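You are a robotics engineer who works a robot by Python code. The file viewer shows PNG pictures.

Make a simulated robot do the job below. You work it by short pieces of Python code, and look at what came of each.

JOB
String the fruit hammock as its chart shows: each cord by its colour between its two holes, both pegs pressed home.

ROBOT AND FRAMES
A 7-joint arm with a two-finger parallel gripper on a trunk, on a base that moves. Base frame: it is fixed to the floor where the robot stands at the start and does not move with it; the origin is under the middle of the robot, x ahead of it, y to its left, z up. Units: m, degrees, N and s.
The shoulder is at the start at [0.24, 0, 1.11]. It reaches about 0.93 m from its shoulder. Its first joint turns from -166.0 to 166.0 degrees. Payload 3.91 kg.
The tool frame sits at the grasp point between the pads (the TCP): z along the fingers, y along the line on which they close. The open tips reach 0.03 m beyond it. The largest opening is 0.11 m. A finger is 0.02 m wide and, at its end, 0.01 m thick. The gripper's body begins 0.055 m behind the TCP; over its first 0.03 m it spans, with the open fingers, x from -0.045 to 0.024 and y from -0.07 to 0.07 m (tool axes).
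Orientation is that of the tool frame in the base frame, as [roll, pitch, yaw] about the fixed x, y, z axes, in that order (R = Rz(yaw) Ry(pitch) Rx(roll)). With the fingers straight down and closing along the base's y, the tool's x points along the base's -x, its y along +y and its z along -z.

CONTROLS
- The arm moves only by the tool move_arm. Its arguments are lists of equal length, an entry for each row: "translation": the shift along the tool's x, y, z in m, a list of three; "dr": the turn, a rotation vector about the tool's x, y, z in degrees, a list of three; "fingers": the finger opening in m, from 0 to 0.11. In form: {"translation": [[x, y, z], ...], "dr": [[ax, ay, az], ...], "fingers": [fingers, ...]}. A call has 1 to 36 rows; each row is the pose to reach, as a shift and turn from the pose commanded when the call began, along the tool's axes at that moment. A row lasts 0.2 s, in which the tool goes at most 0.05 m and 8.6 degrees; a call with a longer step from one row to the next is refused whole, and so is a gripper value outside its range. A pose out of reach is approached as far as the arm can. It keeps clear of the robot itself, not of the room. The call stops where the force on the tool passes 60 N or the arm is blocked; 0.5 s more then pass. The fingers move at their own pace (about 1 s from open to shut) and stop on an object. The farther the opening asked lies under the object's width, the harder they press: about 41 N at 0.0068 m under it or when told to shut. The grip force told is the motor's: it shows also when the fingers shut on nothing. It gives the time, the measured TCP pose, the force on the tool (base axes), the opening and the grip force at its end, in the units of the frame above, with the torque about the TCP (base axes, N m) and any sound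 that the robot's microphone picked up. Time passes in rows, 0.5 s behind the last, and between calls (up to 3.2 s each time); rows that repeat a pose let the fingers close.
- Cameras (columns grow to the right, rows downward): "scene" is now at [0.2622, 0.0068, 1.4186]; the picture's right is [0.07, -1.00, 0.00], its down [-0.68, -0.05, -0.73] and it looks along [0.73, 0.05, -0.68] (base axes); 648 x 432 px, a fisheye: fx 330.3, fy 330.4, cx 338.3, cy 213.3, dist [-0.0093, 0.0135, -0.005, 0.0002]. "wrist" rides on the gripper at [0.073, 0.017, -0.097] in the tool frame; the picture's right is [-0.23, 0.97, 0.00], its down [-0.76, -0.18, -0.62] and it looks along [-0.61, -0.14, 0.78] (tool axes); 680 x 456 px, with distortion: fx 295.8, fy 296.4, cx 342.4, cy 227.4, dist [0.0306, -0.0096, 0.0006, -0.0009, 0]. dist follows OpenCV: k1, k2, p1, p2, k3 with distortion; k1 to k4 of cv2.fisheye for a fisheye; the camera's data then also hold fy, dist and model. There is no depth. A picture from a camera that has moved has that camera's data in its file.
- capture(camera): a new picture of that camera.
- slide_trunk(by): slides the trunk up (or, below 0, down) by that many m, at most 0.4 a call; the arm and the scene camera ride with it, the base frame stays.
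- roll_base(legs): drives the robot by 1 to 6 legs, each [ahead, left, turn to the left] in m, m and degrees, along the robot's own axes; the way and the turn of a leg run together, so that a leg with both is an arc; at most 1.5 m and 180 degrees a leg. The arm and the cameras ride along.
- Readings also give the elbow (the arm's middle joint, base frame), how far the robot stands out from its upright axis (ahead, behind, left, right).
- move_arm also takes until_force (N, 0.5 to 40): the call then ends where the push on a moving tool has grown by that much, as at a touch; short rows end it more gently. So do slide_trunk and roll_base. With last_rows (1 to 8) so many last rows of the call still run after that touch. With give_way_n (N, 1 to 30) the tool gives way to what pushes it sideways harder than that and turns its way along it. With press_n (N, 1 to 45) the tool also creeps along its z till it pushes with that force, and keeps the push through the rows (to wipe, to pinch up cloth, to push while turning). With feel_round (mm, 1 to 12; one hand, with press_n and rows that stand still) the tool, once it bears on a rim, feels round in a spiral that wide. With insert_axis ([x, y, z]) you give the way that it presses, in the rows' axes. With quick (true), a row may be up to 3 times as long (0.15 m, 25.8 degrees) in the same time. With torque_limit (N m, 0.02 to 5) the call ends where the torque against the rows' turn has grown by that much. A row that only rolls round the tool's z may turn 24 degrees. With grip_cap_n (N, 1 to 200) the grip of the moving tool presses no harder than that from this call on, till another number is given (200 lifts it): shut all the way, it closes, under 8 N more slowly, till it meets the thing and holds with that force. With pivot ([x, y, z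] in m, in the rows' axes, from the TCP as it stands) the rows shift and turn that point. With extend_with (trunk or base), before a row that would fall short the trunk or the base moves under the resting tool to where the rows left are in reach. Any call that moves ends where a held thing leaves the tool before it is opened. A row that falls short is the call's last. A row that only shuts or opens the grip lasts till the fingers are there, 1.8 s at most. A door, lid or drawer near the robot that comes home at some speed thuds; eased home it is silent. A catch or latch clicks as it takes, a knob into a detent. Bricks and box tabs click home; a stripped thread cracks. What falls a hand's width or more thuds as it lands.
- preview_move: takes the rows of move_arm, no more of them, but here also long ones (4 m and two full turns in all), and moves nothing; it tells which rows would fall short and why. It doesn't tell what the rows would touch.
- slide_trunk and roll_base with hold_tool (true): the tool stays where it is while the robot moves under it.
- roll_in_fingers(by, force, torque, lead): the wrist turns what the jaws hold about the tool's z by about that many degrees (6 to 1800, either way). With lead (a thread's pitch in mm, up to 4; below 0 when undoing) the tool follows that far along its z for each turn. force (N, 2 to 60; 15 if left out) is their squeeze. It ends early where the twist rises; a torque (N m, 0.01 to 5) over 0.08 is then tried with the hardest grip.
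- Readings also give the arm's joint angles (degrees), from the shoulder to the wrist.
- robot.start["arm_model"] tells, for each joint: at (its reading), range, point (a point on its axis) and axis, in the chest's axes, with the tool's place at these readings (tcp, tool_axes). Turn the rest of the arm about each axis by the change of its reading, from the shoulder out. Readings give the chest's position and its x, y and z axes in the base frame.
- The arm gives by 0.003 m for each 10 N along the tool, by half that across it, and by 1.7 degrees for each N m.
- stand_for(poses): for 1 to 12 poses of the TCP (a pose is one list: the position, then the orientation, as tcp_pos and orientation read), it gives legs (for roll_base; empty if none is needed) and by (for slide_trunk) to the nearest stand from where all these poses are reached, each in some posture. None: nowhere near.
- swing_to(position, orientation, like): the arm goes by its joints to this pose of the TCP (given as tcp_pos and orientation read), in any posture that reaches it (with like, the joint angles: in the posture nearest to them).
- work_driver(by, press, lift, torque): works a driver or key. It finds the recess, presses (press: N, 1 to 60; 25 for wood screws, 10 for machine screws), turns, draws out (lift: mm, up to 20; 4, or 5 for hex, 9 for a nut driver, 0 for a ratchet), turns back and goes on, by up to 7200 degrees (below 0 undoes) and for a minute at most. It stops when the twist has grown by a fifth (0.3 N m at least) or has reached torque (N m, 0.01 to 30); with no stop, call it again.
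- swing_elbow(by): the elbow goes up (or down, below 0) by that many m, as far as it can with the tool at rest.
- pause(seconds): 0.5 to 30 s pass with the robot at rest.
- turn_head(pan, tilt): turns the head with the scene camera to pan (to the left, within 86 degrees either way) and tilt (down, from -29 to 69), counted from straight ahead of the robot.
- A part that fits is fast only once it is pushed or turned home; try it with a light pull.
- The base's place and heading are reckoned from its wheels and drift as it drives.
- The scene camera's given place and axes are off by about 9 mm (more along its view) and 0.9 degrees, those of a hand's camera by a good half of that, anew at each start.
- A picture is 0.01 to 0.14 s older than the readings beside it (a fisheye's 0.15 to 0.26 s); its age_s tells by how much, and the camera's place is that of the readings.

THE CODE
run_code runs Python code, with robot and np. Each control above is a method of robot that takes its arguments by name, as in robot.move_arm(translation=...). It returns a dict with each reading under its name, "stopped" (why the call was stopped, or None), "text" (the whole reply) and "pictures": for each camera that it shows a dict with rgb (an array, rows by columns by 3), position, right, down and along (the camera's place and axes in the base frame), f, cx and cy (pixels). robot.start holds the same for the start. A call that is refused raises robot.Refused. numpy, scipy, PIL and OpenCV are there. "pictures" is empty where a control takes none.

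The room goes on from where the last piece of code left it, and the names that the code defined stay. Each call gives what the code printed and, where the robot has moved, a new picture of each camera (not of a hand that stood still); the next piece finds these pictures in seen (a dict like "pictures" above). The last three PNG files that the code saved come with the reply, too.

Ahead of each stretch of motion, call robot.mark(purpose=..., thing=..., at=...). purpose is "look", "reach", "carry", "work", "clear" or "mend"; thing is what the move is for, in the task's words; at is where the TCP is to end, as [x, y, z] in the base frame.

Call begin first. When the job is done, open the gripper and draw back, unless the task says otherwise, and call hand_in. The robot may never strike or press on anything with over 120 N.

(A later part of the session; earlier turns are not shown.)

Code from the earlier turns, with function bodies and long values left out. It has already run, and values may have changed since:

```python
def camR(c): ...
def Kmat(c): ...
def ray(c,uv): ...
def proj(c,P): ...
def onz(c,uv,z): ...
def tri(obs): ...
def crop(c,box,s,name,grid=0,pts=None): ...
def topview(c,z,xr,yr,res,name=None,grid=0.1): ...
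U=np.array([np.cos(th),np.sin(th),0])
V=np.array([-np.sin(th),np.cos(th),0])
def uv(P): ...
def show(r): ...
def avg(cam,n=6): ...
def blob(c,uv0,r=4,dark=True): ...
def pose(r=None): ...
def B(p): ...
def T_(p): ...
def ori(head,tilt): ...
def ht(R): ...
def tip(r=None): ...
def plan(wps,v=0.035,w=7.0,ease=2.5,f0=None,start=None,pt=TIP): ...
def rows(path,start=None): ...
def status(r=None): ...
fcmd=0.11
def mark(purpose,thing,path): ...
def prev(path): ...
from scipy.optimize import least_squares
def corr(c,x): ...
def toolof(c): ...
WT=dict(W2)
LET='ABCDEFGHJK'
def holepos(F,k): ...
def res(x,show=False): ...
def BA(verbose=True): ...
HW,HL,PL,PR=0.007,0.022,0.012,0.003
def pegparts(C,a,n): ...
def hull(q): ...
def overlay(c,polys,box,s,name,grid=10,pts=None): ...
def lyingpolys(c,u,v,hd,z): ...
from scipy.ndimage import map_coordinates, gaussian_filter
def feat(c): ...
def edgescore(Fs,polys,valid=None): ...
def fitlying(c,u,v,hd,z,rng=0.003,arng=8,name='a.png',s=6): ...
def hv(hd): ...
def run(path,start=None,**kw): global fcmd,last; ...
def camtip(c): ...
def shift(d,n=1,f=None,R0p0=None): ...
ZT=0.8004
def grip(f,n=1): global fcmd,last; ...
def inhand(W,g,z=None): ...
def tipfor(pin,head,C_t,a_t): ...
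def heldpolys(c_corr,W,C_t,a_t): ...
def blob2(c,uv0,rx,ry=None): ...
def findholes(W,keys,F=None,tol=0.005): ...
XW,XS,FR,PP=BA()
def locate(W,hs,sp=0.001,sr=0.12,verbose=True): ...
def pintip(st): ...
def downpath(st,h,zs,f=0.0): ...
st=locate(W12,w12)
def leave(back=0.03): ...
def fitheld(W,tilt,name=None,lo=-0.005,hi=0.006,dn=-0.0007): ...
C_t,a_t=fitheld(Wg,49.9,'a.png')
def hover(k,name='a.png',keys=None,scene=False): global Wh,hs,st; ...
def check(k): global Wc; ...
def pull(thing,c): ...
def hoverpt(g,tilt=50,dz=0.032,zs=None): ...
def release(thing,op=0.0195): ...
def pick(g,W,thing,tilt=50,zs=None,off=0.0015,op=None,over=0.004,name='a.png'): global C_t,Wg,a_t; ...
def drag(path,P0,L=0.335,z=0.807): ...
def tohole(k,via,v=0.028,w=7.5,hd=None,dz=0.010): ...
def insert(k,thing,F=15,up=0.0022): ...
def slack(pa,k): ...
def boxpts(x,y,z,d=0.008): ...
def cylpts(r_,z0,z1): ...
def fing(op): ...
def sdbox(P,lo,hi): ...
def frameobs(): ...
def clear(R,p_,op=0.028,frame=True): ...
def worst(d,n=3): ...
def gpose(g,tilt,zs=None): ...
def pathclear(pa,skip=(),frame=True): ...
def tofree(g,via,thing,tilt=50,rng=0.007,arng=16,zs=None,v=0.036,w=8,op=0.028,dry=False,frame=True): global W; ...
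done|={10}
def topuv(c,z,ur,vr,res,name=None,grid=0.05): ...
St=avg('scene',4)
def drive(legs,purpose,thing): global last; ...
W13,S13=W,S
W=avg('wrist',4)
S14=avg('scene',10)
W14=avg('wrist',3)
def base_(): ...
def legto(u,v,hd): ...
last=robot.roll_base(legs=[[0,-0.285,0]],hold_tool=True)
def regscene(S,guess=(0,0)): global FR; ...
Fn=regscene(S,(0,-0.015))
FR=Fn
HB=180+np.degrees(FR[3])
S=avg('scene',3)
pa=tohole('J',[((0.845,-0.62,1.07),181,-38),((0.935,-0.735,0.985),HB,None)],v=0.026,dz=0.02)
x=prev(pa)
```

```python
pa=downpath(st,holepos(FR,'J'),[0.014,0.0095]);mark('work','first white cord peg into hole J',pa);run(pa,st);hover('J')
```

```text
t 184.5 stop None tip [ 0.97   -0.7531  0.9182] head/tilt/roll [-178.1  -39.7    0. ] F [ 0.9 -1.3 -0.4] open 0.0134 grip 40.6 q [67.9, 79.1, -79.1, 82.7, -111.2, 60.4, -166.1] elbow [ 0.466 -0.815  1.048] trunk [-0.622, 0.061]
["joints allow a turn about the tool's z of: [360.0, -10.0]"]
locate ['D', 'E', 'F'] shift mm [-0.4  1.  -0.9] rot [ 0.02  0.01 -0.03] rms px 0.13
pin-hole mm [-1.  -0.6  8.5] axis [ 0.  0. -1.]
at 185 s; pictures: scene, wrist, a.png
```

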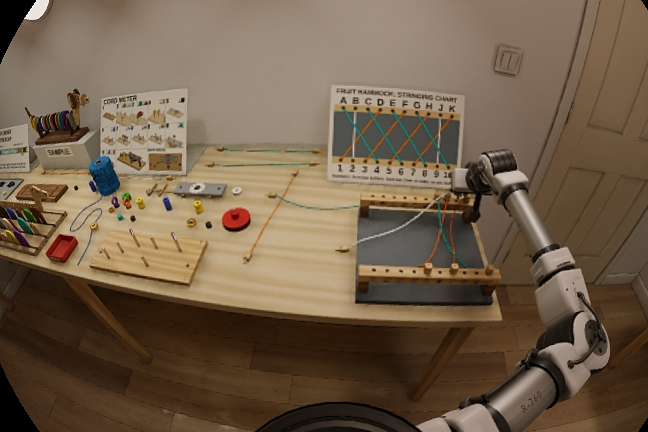

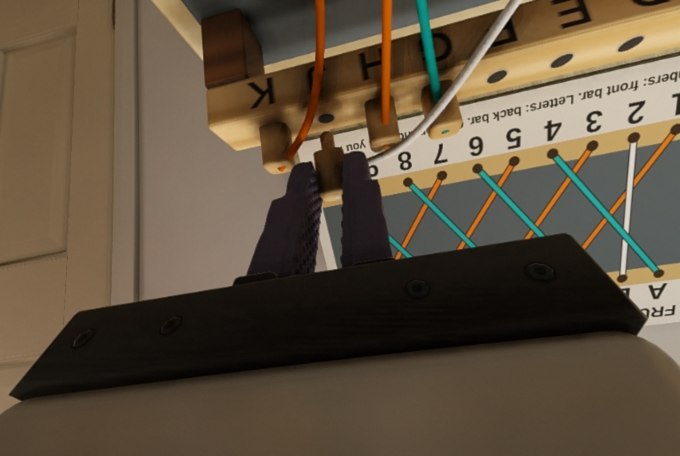

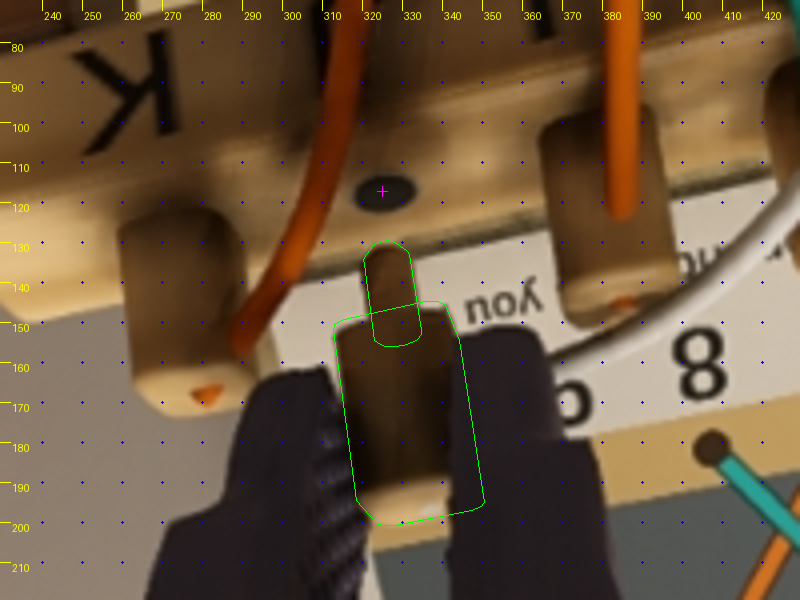

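```python
print(insert('J','first white cord peg into hole J',up=0.003))
S=avg('scene',5);crop(S,(320,235,370,265),12,'b.png',grid=5)
```

```text
t 188.3 stop None tip [ 0.9725 -0.7527  0.8961] head/tilt/roll [-177.9  -39.7   -0.2] F [ 3.5 -1.3 -1.9] open 0.0133 grip 41.3 q [67.8, 77.9, -80.7, 82.3, -112.4, 58.6, -166.1] elbow [ 0.467 -0.809  1.037] trunk [-0.624, 0.058]
["joints allow a turn about the tool's z of: [360.0, -10.0]", 'a touch in row 12; it went on from row 15', 'heard: snap']
locate ['D', 'E', 'F'] shift mm [0.1 1.9 0.2] rot [ 0.03 -0.    0.01] rms px 3.7
pin-hole mm [  0.4  -0.4 -12.8]
True
at 188 s; pictures: scene, wrist, a.png, b.png
```

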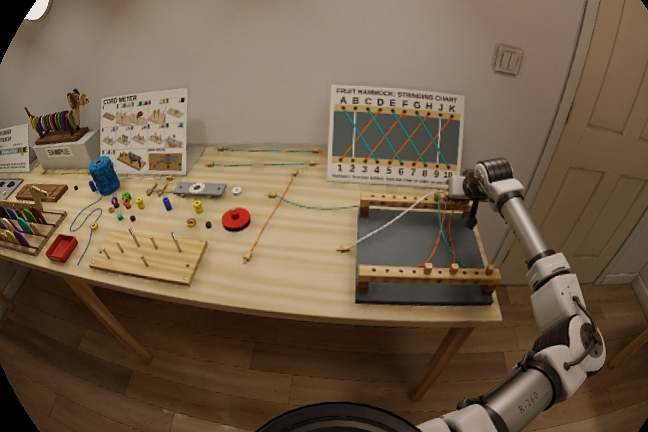

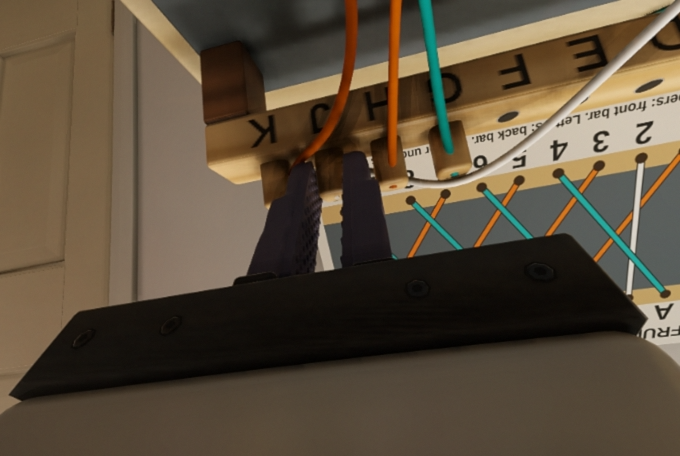

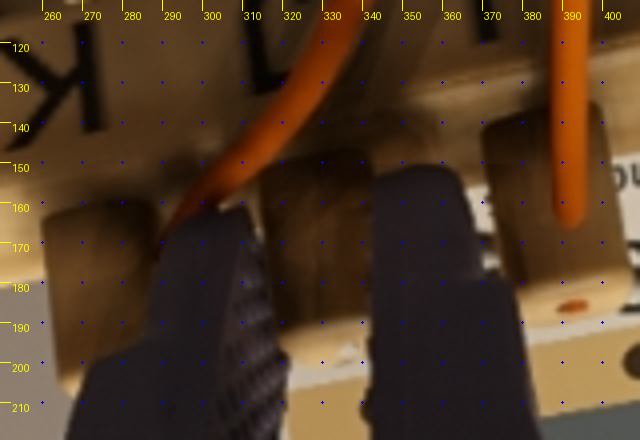

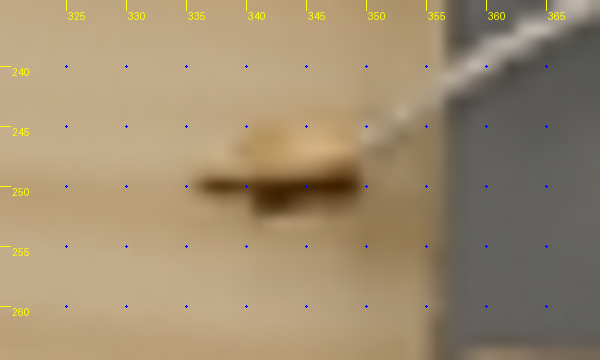

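```python
done|={'J'}
def fromscene(S,tipuv,topuv_,z=None):
    q_=uv(onz(corr(S,XS),[tipuv,topuv_],ZT+HW if z is None else z));d_=q_[0]-q_[1];hd=np.degrees(np.arctan2(d_[1],d_[0]))%360
    c_=q_[1]+d_*0.011/0.034;print('len',np.linalg.norm(d_).round(3),c_,hd);return (c_[0],c_[1],hd)
g=fromscene(S,(336,249.7),(349.3,248))
for t in (50,45,40,35): print(t,worst(clear(*gpose(g,t))))
release('first white cord peg in hole J',0.0172)
g=tofree(g,[((0.92,-0.66,1.0),155,-15)],'first white cord free peg',tilt=42)
print(worst(clear(*gpose(g,42))))
S=avg('scene',4);crop(S,(400,170,500,240),8,'b.png')
```

```text
len 0.033 [ 0.8452 -0.4689  0.8074] 105.67324047916848
50 [('board', 0.003), ('farbar', 0.014), ('post2', 0.027)]
45 [('board', 0.004), ('farbar', 0.015), ('post2', 0.027)]
40 [('board', 0.006), ('farbar', 0.018), ('post2', 0.027)]
35 [('board', 0.007), ('farbar', 0.02), ('post2', 0.027)]
t 189.2 stop None tip [ 0.9707 -0.7521  0.8978] head/tilt/roll [-178.   -39.6   -0.2] F [-0.5  0.4  0. ] open 0.0174 grip 0.0 q [67.9, 78.0, -80.7, 82.5, -112.3, 58.8, -166.1] elbow [ 0.464 -0.815  1.039] trunk [-0.624, 0.058]
['mean force: [1.67, 0.49, -1.1]', "joints allow a turn about the tool's z of: [360.0, -10.0]"]
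clear [('farbar', 0.019), ('post2', 0.027), ('board', 0.039), ('nearbar', 0.066)]
20 every row is in reach
t 194.0 stop None tip [ 0.8482 -0.4747  0.8434] head/tilt/roll [105.3  42.    0.1] F [0.1 1.  1.2] open 0.0275 grip 0.1 q [50.2, 72.2, -80.6, 74.2, -68.1, 87.7, -81.7] elbow [ 0.549 -0.737  1.007] trunk [-0.624, 0.058]
["joints allow a turn about the tool's z of: [290.0, -90.0]"]
peg [  0.848   -0.4696 109.9979] score 0.922
[('board', 0.005), ('farbar', 0.006), ('post2', 0.018)]
at 194 s; pictures: scene, wrist, a.png, b.png
```

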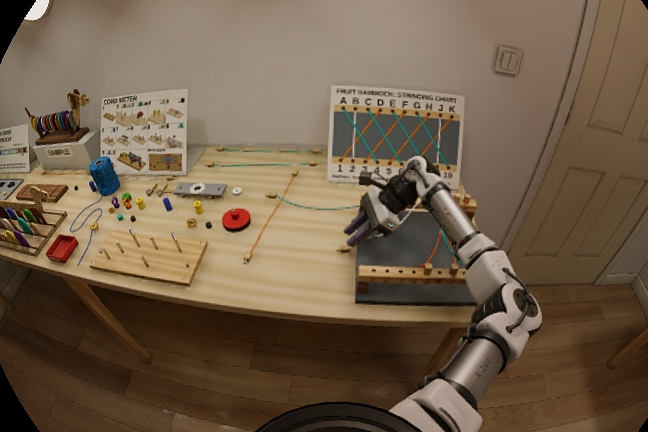

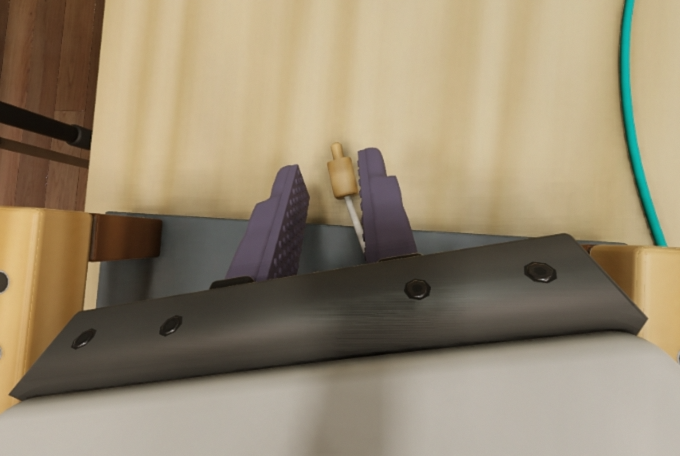

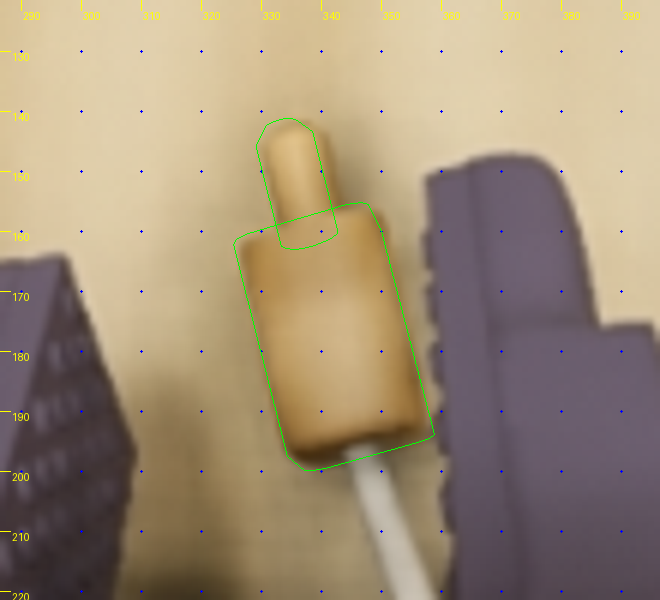

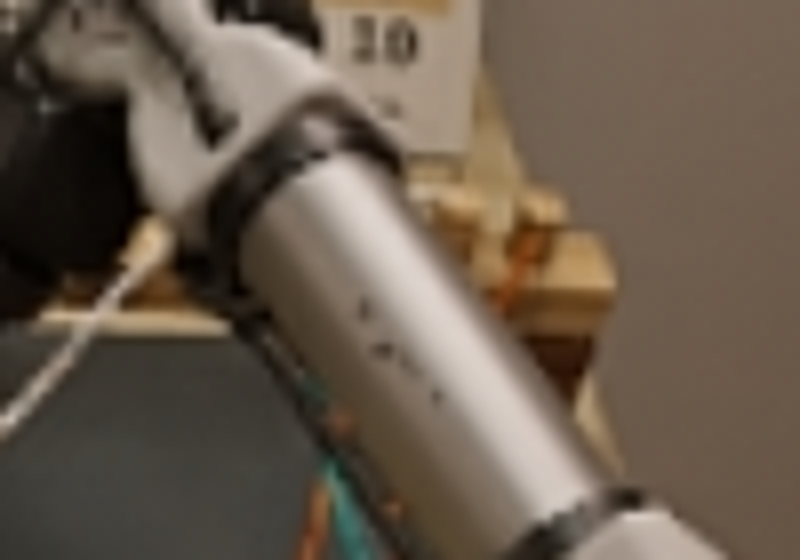

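```python
pick((g[0],g[1],105.5),W,'first white cord free peg',tilt=42,over=0.008,off=0.001,name=None)
assert 0.0128<last['opening']<0.0145
t0=tip()
pa=plan([(t0+[0.003,-0.008,0.055],106,40,0),((0.85,-0.54,1.02),125,15,0),((0.83,-0.66,1.12),155,-20,0),((0.78,-0.75,1.07),178,-42,0)],v=0.03,w=7)
slack(pa,'J');pathclear(pa);x=prev(pa);assert x['text']=='every row is in reach'
mark('carry','first white cord peg to hole 9',pa);run(pa)
```

```text
t 197.1 stop None tip [ 0.8449 -0.4659  0.8067] head/tilt/roll [105.8  42.1   0.1] F [-0.   0.3  0.7] open 0.0137 grip 40.6 q [49.7, 69.5, -82.5, 73.2, -70.0, 85.8, -83.9] elbow [ 0.543 -0.729  0.989] trunk [-0.625, 0.057]
["joints allow a turn about the tool's z of: [290.0, -90.0]", 'a touch in row 9; it went on from row 10']
camtip [ 0.8454 -0.4668  0.8061]
held offset mm -2.8 score 0.284
max span 0.325
clear [('board', 0.011), ('farbar', 0.017), ('post2', 0.025), ('table', 0.045)]
22 every row is in reach
t 202.1 stop None tip [ 0.781 -0.752  1.069] head/tilt/roll [177.8 -41.8   0.1] F [ 0.  -0.3  0.7] open 0.0136 grip 40.8 q [95.7, 91.8, -69.9, 117.6, -97.9, 69.4, -151.9] elbow [ 0.302 -0.864  1.134] trunk [-0.625, 0.057]
["joints allow a turn about the tool's z of: [340.0, -20.0]"]
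at 202 s; pictures: scene, wrist
```

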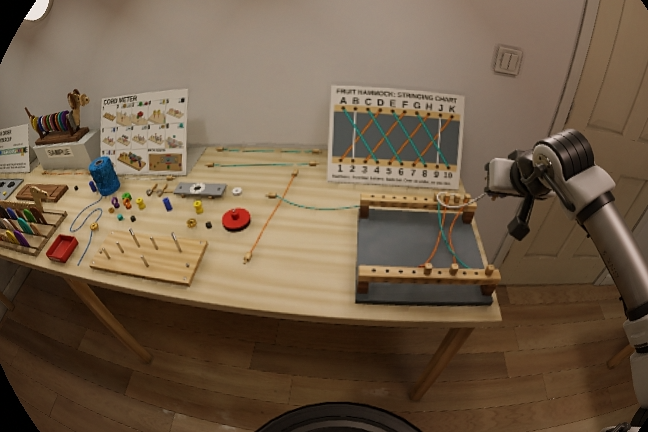

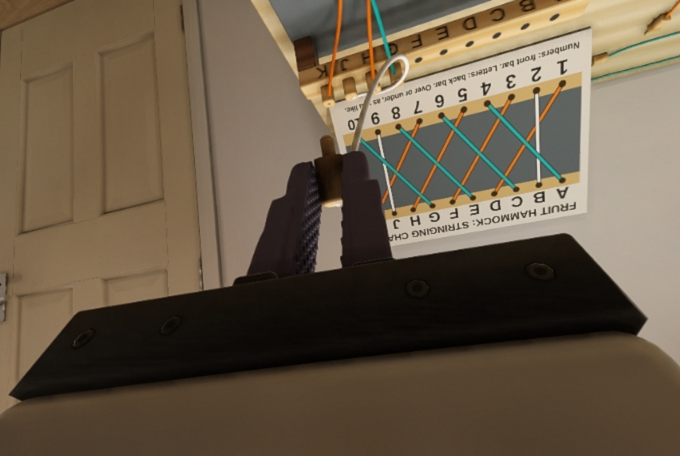

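```python
W=avg('wrist',6);S=avg('scene',8)
crop(W,(310,20,440,170),6,None).rotate(180).save('a.png');crop(S,(420,175,500,225),11,'b.png')
```

```text
at 202 s; pictures: a.png, b.png
```

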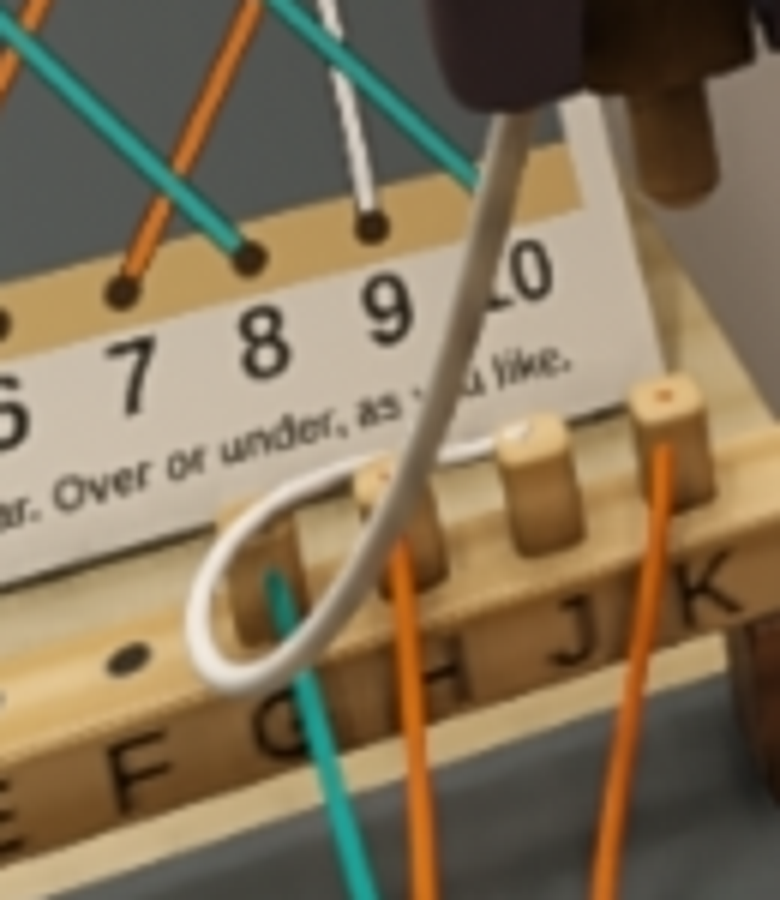

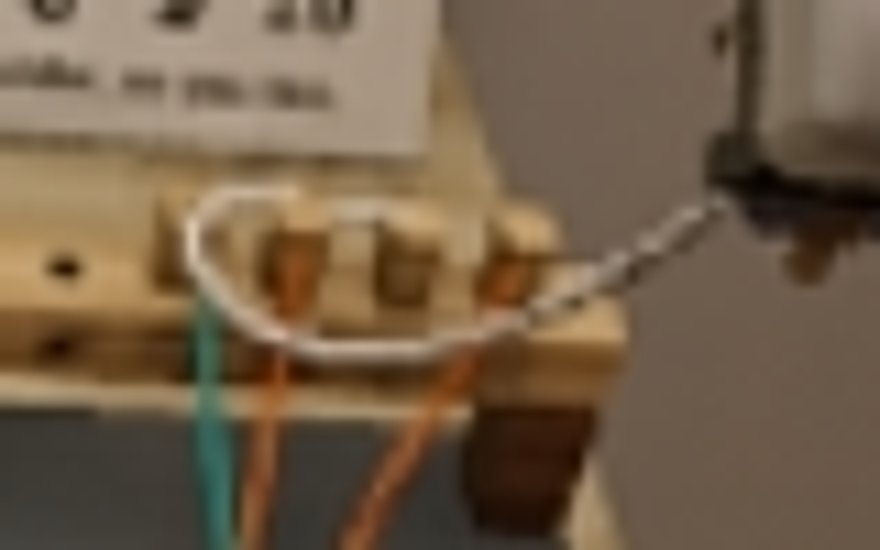

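```python
J_=holepos(FR,'J')+[0,0,0.022];d_=np.array([-0.16,0.02,0.29]);top=J_+d_/np.linalg.norm(d_)*0.332
tl=np.degrees(np.arctan2(a_t[2],a_t[0]))-90
pa=plan([(top-[0,0,0.0138],HB,tl,0)],v=0.025)
x=prev(pa);assert x['text']=='every row is in reach'
mark('mend','first white cord caught behind peg H',pa);run(pa)
S=avg('scene',6);crop(S,(410,120,520,225),7,'b.png')
```

```text
8 every row is in reach
t 204.2 stop None tip [ 0.8111 -0.7305  1.1836] head/tilt/roll [-178.1  -48.    -0.1] F [-0.2 -0.5  0.1] open 0.0136 grip 41.2 q [89.7, 98.3, -60.2, 108.9, -90.4, 70.5, -156.0] elbow [ 0.335 -0.852  1.179] trunk [-0.625, 0.057]
["joints allow a turn about the tool's z of: [330.0, -10.0]"]
at 205 s; pictures: scene, wrist, b.png
```

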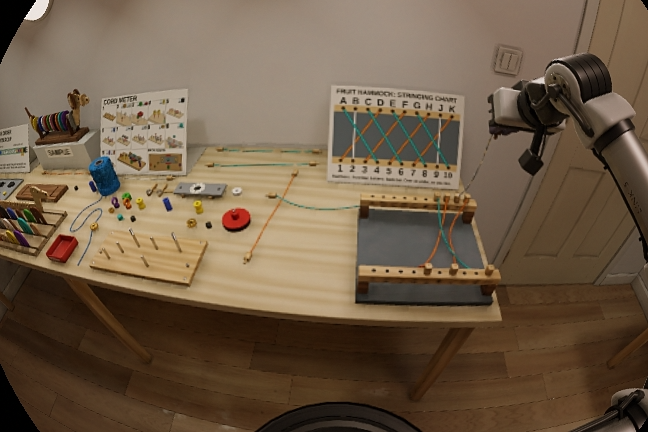

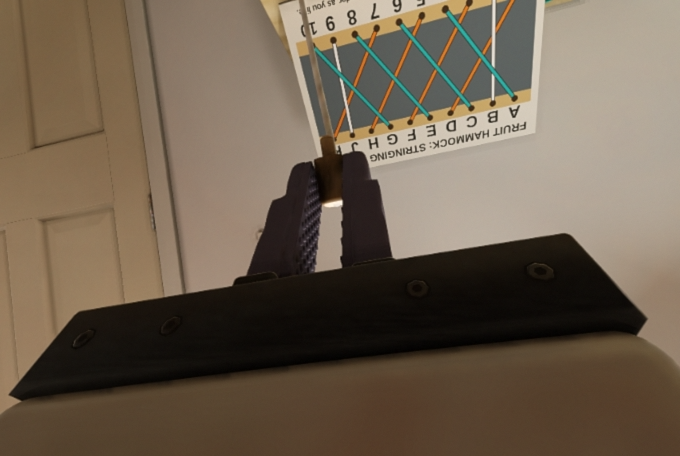

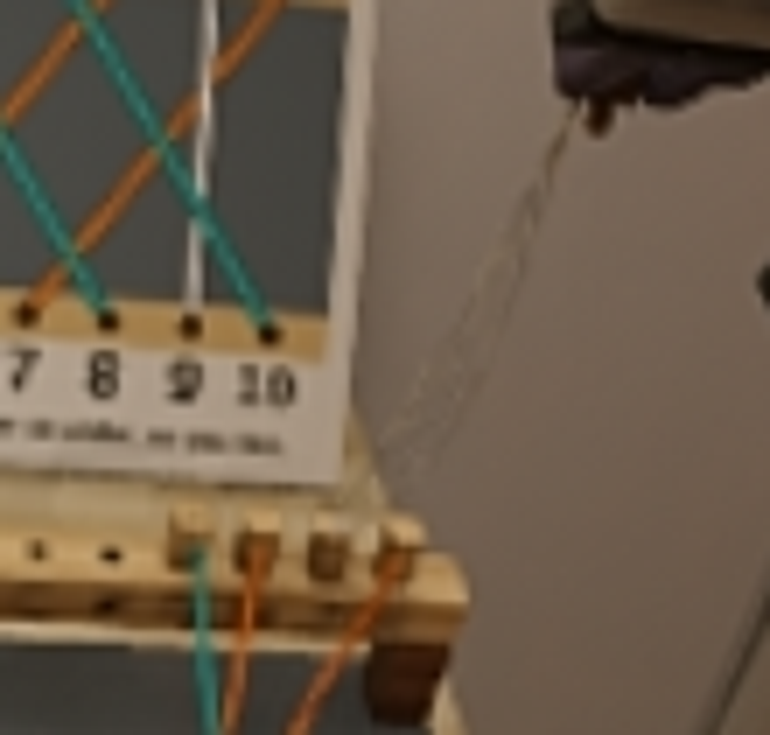

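```python
pa=tohole(9,[((0.75,-0.755,1.05),HB,None)],v=0.032,dz=0.016)
slack(pa,'J');pathclear(pa);x=prev(pa);assert x['text']=='every row is in reach'
mark('carry','first white cord peg to hole 9',pa);run(pa);hover(9)
```

```text
max span 0.318
clear [('peg10', 0.025), ('peg7', 0.035), ('nearbar', 0.044), ('post1', 0.046)]
12 every row is in reach
t 208.8 stop None tip [ 0.735  -0.7578  0.9199] head/tilt/roll [-178.1  -48.    -0.1] F [ 0.6  0.  -0.9] open 0.0136 grip 41.0 q [110.4, 72.6, -86.7, 128.5, -115.6, 56.9, -161.9] elbow [ 0.213 -0.836  1.003] trunk [-0.625, 0.057]
["joints allow a turn about the tool's z of: [360.0, -40.0]"]
locate [4, 6, 8, 9] shift mm [0.2 0.3 0.2] rot [ 0.08 -0.   -0.07] rms px 0.11
pin-hole mm [ 1.8  1.6 15.5] axis [ 0.003  0.001 -1.   ]
at 210 s; pictures: scene, wrist, a.png
```

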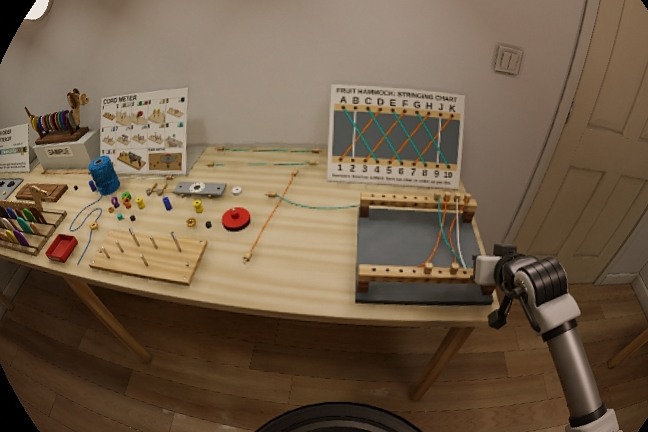

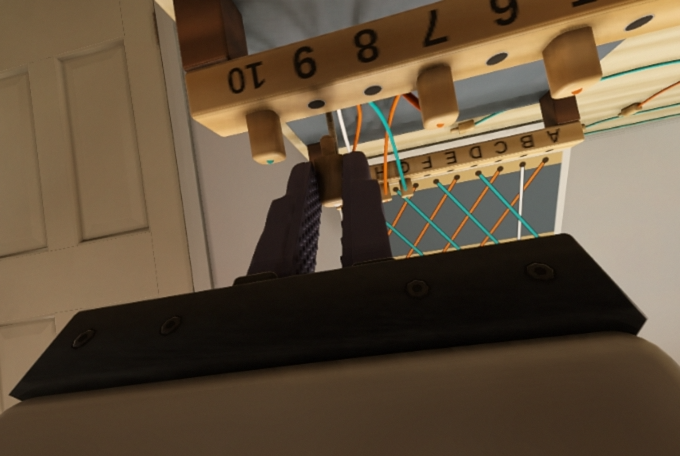

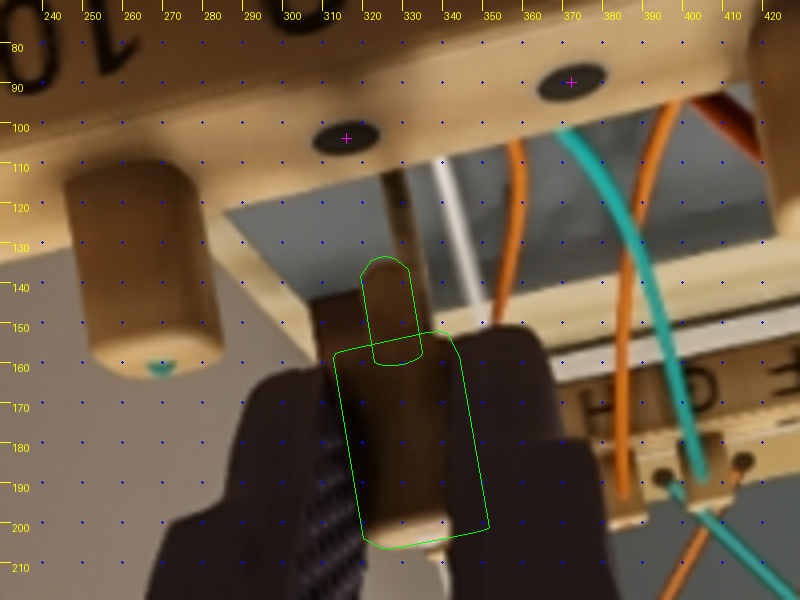

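```python
print(insert(9,'first white cord peg into hole 9',up=0.003))
```

```text
t 213.2 stop None tip [ 0.7333 -0.7597  0.8934] head/tilt/roll [-178.1  -47.9    0.3] F [ 2.4  0.6 -4.7] open 0.0136 grip 40.8 q [111.8, 74.0, -92.4, 127.8, -117.7, 51.6, -161.3] elbow [ 0.209 -0.836  1.009] trunk [-0.625, 0.057]
["joints allow a turn about the tool's z of: [360.0, -50.0]", 'a touch in row 12; it went on from row 16', 'heard: snap']
locate [4, 6, 8] shift mm [ 0.7  1.5 -1.1] rot [ 0.05  0.   -0.07] rms px 0.13
pin-hole mm [ -0.3   0.1 -12.5]
True
at 213 s; pictures: scene, wrist, a.png
```

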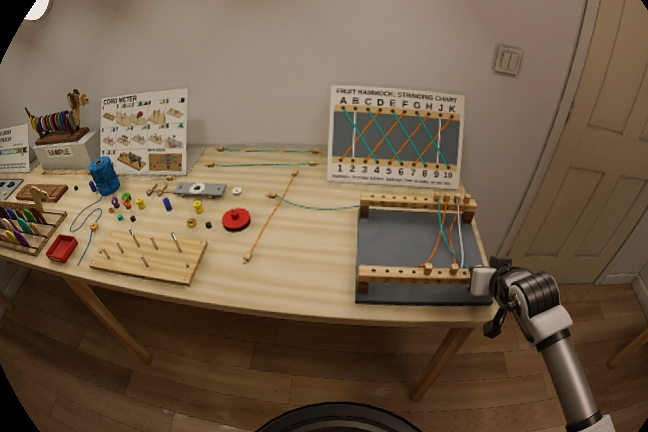

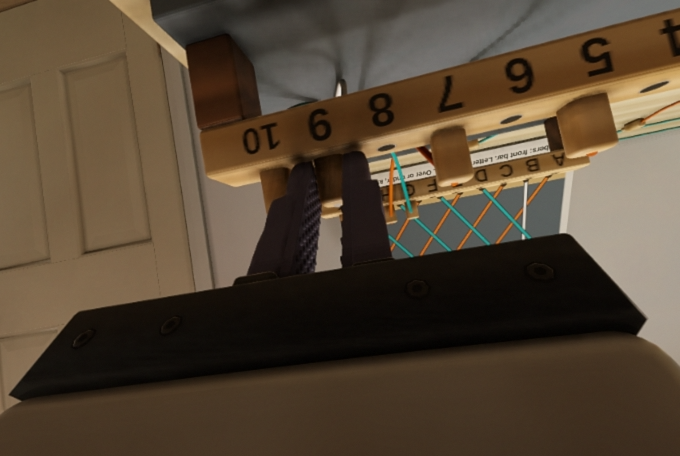

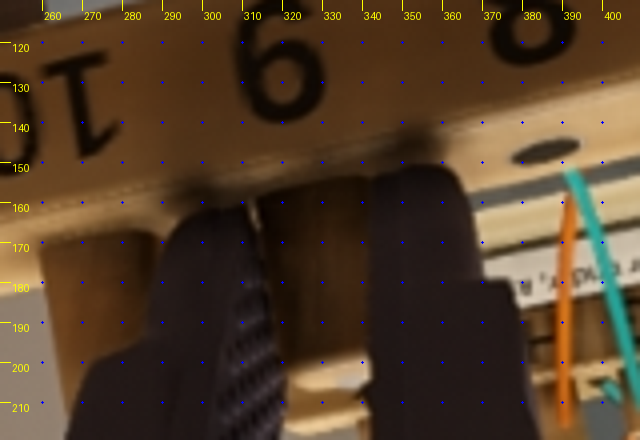

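```python
done|={9}
s=corr(S14,XS);w=corr(W14,XW)
for n,a,b in [('chart top right',(436,93),(352,168)),('chart top left',(300,84),(587,113))]:
    P,e=tri([(s,a),(w,b)]);print(n,T_(P),e)
print('chart foot',uv(onz(s,[(296.5,178.5),(430,186.5)],ZT)))
print('box foot',uv(onz(s,[(169,169),(274.3,171)],ZT)))
def onu(c,q,u):
    d=ray(c,q);t=(u-c['position']@U)/(d@U);return uv(c['position']+d*t[:,None])
bu=uv(onz(s,[(274.3,171)],ZT))[0,0]
print('box top',onu(s,[(160,138),(270.5,138.5)],bu))
print('white pegs',uv(onz(s,[(288,183),(298,183.3),(409,188.7),(419.5,189.3)],ZT+HW)))
print('orange pegs',uv(onz(s,[(169,174),(178.5,174.3),(270.5,177),(280.5,177.3)],ZT+HW)))
w=corr(W13,XW)
P,e=tri([(corr(S13,XS),(330,165.5)),(w,(575.5,57.5))]);print('spool top',T_(P),e)
print('spool foot',uv(onz(s,[(330.5,208.5),(315.5,199),(346,200)],ZT)))
print('white cord / chart foot from wrist',uv(onz(w,[(573,125),(577,235),(594,125),(599,235)],ZT+0.001)))
print('small',uv(onz(s,[(303,201),(265.5,198.5),(402,208),(418,208.5),(400,196),(416,196),(436,203)],ZT)))
crop(S14,(380,165,470,225),10,'a.png',grid=10);crop(S14,(235,60,325,215),6,'b.png',grid=10)
```

```text
chart top right [1.3198 0.0929 1.0456] [array([-1., -2.]), array([-2.3, -2.6])]
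chart top left [1.2604 0.5224 1.0638] [array([-0.1, -0.3]), array([-0.3, -0.4])]
chart foot [[1.1194 0.5212 0.8004]
 [1.1222 0.099  0.8004]]
box foot [[1.1484 1.0065 0.8004]
 [1.1547 0.6024 0.8004]]
box top [[1.1547 1.0077 0.9273]
 [1.1547 0.6018 0.923 ]]
white pegs [[1.0848 0.541  0.8074]
 [1.0859 0.5099 0.8074]
 [1.0935 0.1705 0.8074]
 [1.0944 0.1375 0.8074]]
orange pegs [[1.1088 0.9823 0.8074]
 [1.1084 0.9414 0.8074]
 [1.1115 0.6037 0.8074]
 [1.1123 0.571  0.8074]]
spool top [1.0296 0.4033 0.9168] [array([1.1, 0.2]), array([ 0.3, -4.4])]
spool foot [[0.9875 0.3999 0.8004]
 [1.0248 0.4475 0.8004]
 [1.0288 0.3589 0.8004]]
white cord / chart foot from wrist [[1.0946 0.3471 0.8014]
 [1.0942 0.218  0.8014]
 [1.1155 0.3421 0.8014]
 [1.1178 0.2135 0.8014]]
small [[1.0125 0.4824 0.8004]
 [1.0137 0.5958 0.8004]
 [1.0095 0.1967 0.8004]
 [1.012  0.1494 0.8004]
 [1.0636 0.1994 0.8004]
 [1.069  0.1499 0.8004]
 [1.0427 0.091  0.8004]]
at 213 s; pictures: a.png, b.png
```

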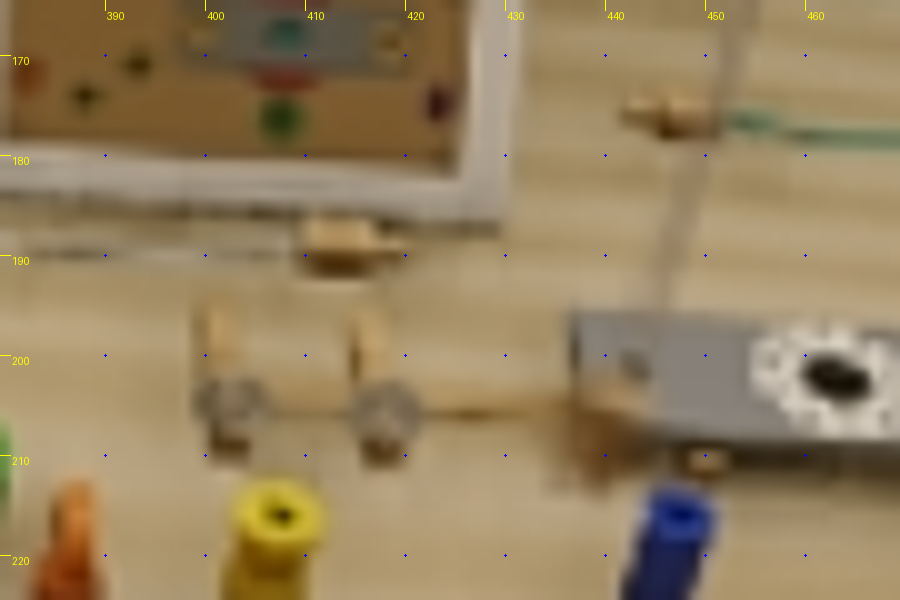

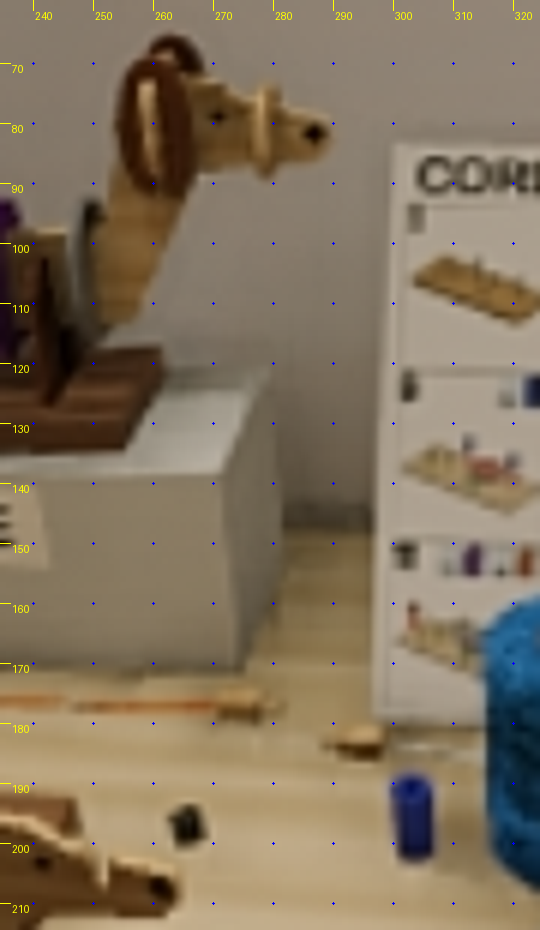

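```python
cw=corr(WT,XW)
for q_ in [(10,395),(648,319),(80,311),(572,234)]:
    d=ray(cw,q_)[0];t=(0.024-cw['position'][0])/d[0];print(cw['position']+d*t)
t0=tip();h0,t1,_=ht(pose()[0])
for du,dv in [(0,0),(-0.06,0),(-0.12,0),(0,-0.12)]:
    o=np.array([-du,-dv,0])
    pa=plan([(t0+[0,0,0.05],h0%360,t1,0.02),(np.array([0.86,-0.5,1.1]),90,0,0.02),(np.array([0.85,-0.36,1.2])+o,45,50,0),(np.array([0.80,-0.55,1.05])+o,5,75,0),(np.array([0.726,-0.563,0.92])+o,2,80,0),(np.array([0.726,-0.563,0.885])+o,2,80,0)])
    print(du,dv,end=' ');prev(pa)
```

```text
[ 0.024  -0.0522 -0.075 ]
[ 0.024   0.0542 -0.0748]
[ 0.024  -0.052  -0.0566]
[ 0.024   0.0546 -0.0569]
0 0 43 would fall short: row 32, 33, 34, 35, 36 (row 32: joint 4, 5 at its end (1 is at the shoulder); short by 0.032 m and 2.0 degrees; another posture of the arm reaches the last pose; with extend_with the robot looks for a place from which the rows are in reach)
-0.06 0 43 every row is in reach
-0.12 0 43 every row is in reach
0 -0.12 43 would fall short: row 31, 32, 33, 34, 35, 36 (row 31: joint 4, 5 at its end (1 is at the shoulder); short by 0.021 m and 2.0 degrees; another posture of the arm reaches the last pose; with extend_with the robot looks for a place from which the rows are in reach)
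at 213 s; pictures: scene, wrist
```

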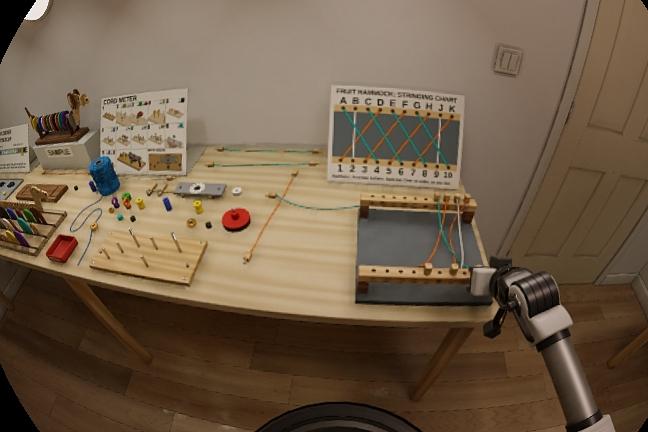

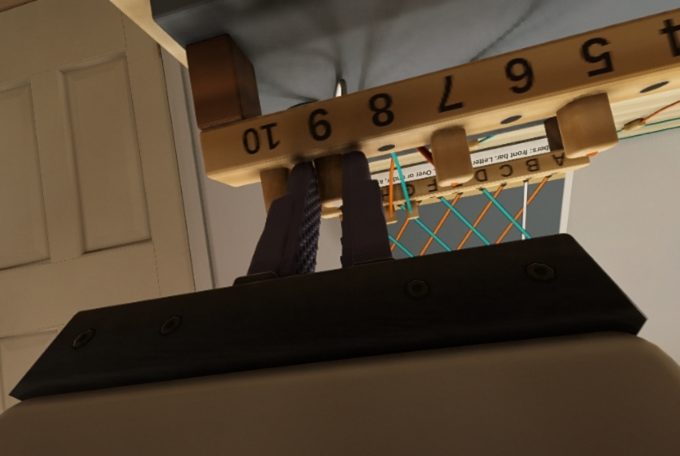

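```python
release('first white cord peg in hole 9',0.0175)
t0=tip();h0,t1,_=ht(pose()[0]);b,hd=base_()
tgt=np.array([0.19,0.23]);sh=np.r_[tgt-b[:2],0]
end=np.array([1.04,0.175,0.985])-sh;print(end)
pa=plan([(t0+[-0.008,0,0.035],h0%360,t1,fcmd),((0.78,-0.72,1.0),165,-35,0.024),(end,90,-10,0.024)],v=0.038,w=8)
pathclear(pa[3:]);x=prev(pa);assert x['text']=='every row is in reach'
mark('clear','first white cord',pa);run(pa)
drive([legto(0.19,0.23,17.9)],'reach','second white cord')
W=avg('wrist',6);S=avg('scene',6);W15,S15=W,S
crop(W,(230,20,530,260),3.5,'a.png',grid=20)
```

```text
t 214.4 stop None tip [ 0.7332 -0.76    0.8933] head/tilt/roll [-178.1  -47.9    0.3] F [ 0.6  0.  -0.1] open 0.0175 grip 0.1 q [111.8, 73.9, -92.4, 127.7, -117.8, 51.5, -161.4] elbow [ 0.209 -0.836  1.009] trunk [-0.625, 0.057]
['mean force: [-0.42, 1.06, 0.11]', "joints allow a turn about the tool's z of: [360.0, -50.0]"]
[ 0.9029 -0.5603  0.985 ]
clear [('peg9', 0.081), ('peg7', 0.081), ('peg10', 0.082), ('peg5', 0.1)]
17 every row is in reach
t 218.3 stop None tip [ 0.9005 -0.5608  0.9858] head/tilt/roll [ 90.1 -10.4  -0.1] F [ 1.8 -0.3 -0.5] open 0.0235 grip 0.0 q [40.6, 99.9, -86.5, 74.0, -89.9, 102.1, -55.9] elbow [ 0.591 -0.698  1.171] trunk [-0.625, 0.057]
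["joints allow a turn about the tool's z of: [220.0, -110.0]"]
t 224.3 stop None tip [1.0327 0.1547 0.985 ] head/tilt/roll [ 90.1 -10.4  -0.1] F [ 0.4 -0.1  0.7] open 0.0235 grip 0.1 q [40.6, 99.9, -86.6, 74.0, -89.9, 102.0, -56.1] elbow [0.722 0.019 1.173] trunk [-0.625, 0.057]
base [0.1867 0.2124 0.    ] 17.8
at 224 s; pictures: scene, wrist, a.png
```

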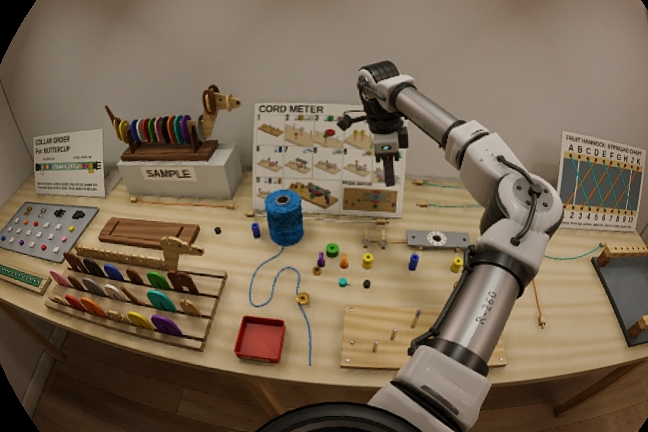

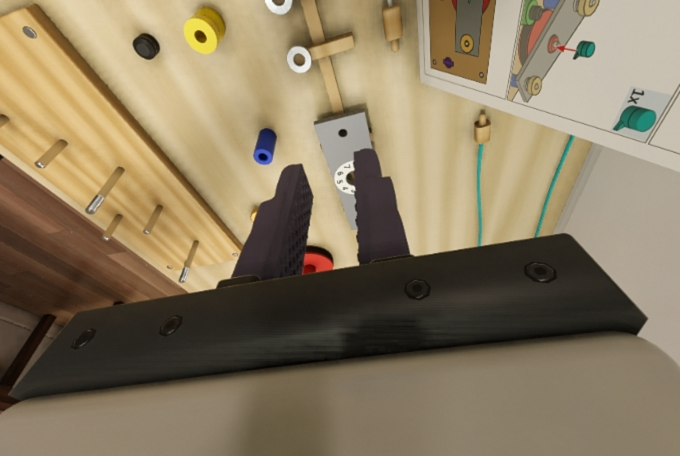

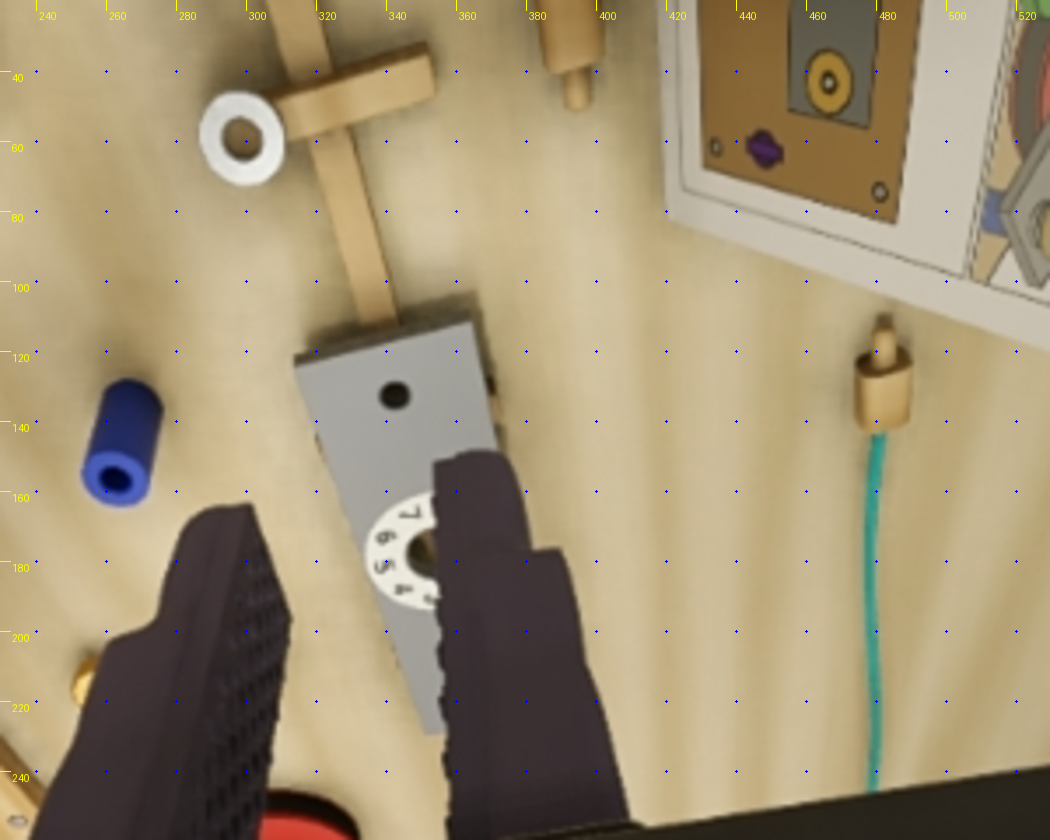

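```python
w=corr(W15,XW);s=corr(S15,XS)
q_=uv(onz(w,[(392.5,22),(394.8,50)],ZT+HW));print(q_)
g=fitlying(w,q_[0,0],q_[0,1],270,ZT+HW,name=None)
print('chart foot',uv(onz(w,[(420,82.5),(417.5,5)],ZT)))
print('cradle end',uv(onz(w,[(352,32),(354,46)],ZT+0.01)),uv(onz(w,[(352,32),(354,46)],ZT+0.02)))
# chart's right edge: intersect its rays with the plane v = const
def onv(c,q,v):
    d=ray(c,q);t=(v-c['position']@V)/(d@V);return uv(c['position']+d*t[:,None])
vv=uv(onz(w,[(420,82.5)],ZT))[0,1]
print('edge',onv(w,[(420,82.5),(530,119.5),(675,168)],vv))
print('spool',uv(onz(s,[(285,246.5),(268.5,234),(303,236)],ZT)),'left peg',uv(onz(s,[(246,215),(256,215.5)],ZT+HW)))
crop(S15,(225,185,415,255),6,'a.png',grid=10)
```

```text
[[1.0886 0.1587 0.8074]
 [1.0886 0.1371 0.8074]]
peg [  1.0881   0.1589 271.8028] score 0.934
chart foot [[1.1114 0.0994 0.8004]
 [1.1108 0.1636 0.8004]]
cradle end [[1.054  0.1604 0.8104]
 [1.0536 0.1497 0.8104]] [[1.054  0.1633 0.8204]
 [1.0536 0.153  0.8204]]
edge [[1.1114 0.0994 0.8004]
 [1.1726 0.0994 0.8985]
 [1.2178 0.0994 0.9713]]
spool [[0.9752 0.3988 0.8004]
 [1.0134 0.4519 0.8004]
 [1.0168 0.3595 0.8004]] left peg [[1.0714 0.532  0.8074]
 [1.0725 0.5025 0.8074]]
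at 224 s; pictures: a.png
```

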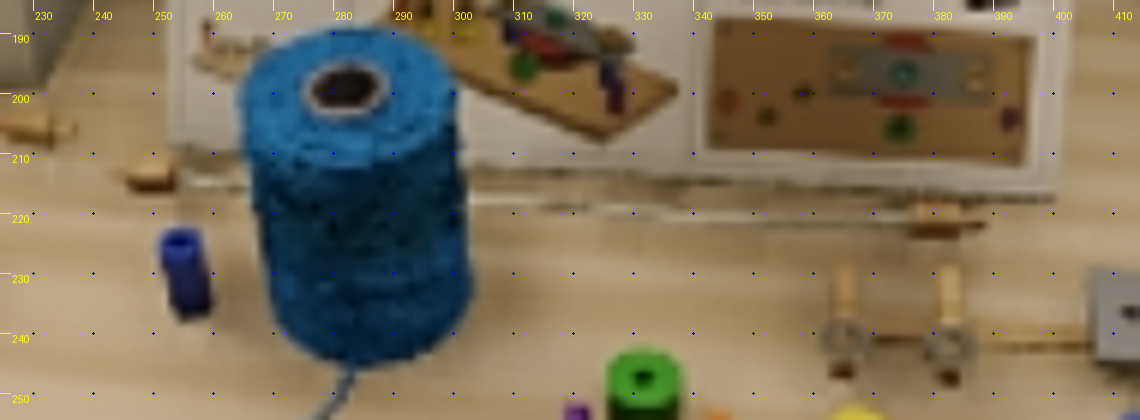

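```python
pa=plan([((1.076,0.165,0.89),90.5,-23,0.026),((1.083,0.163,0.83),91,-25,0.026)],v=0.028,w=6)
x=prev(pa);assert x['text']=='every row is in reach'
mark('reach','second white cord',pa);run(pa)
W=avg('wrist',4);print(camtip(W));g=fitlying(corr(W,XW),*g,ZT+HW,rng=0.003,arng=8,name=None)
w=corr(W,XW);overlay(W,lyingpolys(w,*g,ZT+HW),[250,60,440,240],5,'a.png')
```

```text
9 every row is in reach
t 226.5 stop None tip [1.085  0.1644 0.8313] head/tilt/roll [ 91.1 -24.9  -0. ] F [ 0.6 -0.3  0. ] open 0.0255 grip 0.2 q [26.0, 90.5, -102.5, 58.7, -103.9, 93.4, -56.5] elbow [0.766 0.098 1.105] trunk [-0.625, 0.057]
["joints allow a turn about the tool's z of: [250.0, -110.0]"]
[1.0853 0.1627 0.8312]
peg [  1.0894   0.159  271.266 ] score 0.905
at 227 s; pictures: scene, wrist, a.png
```

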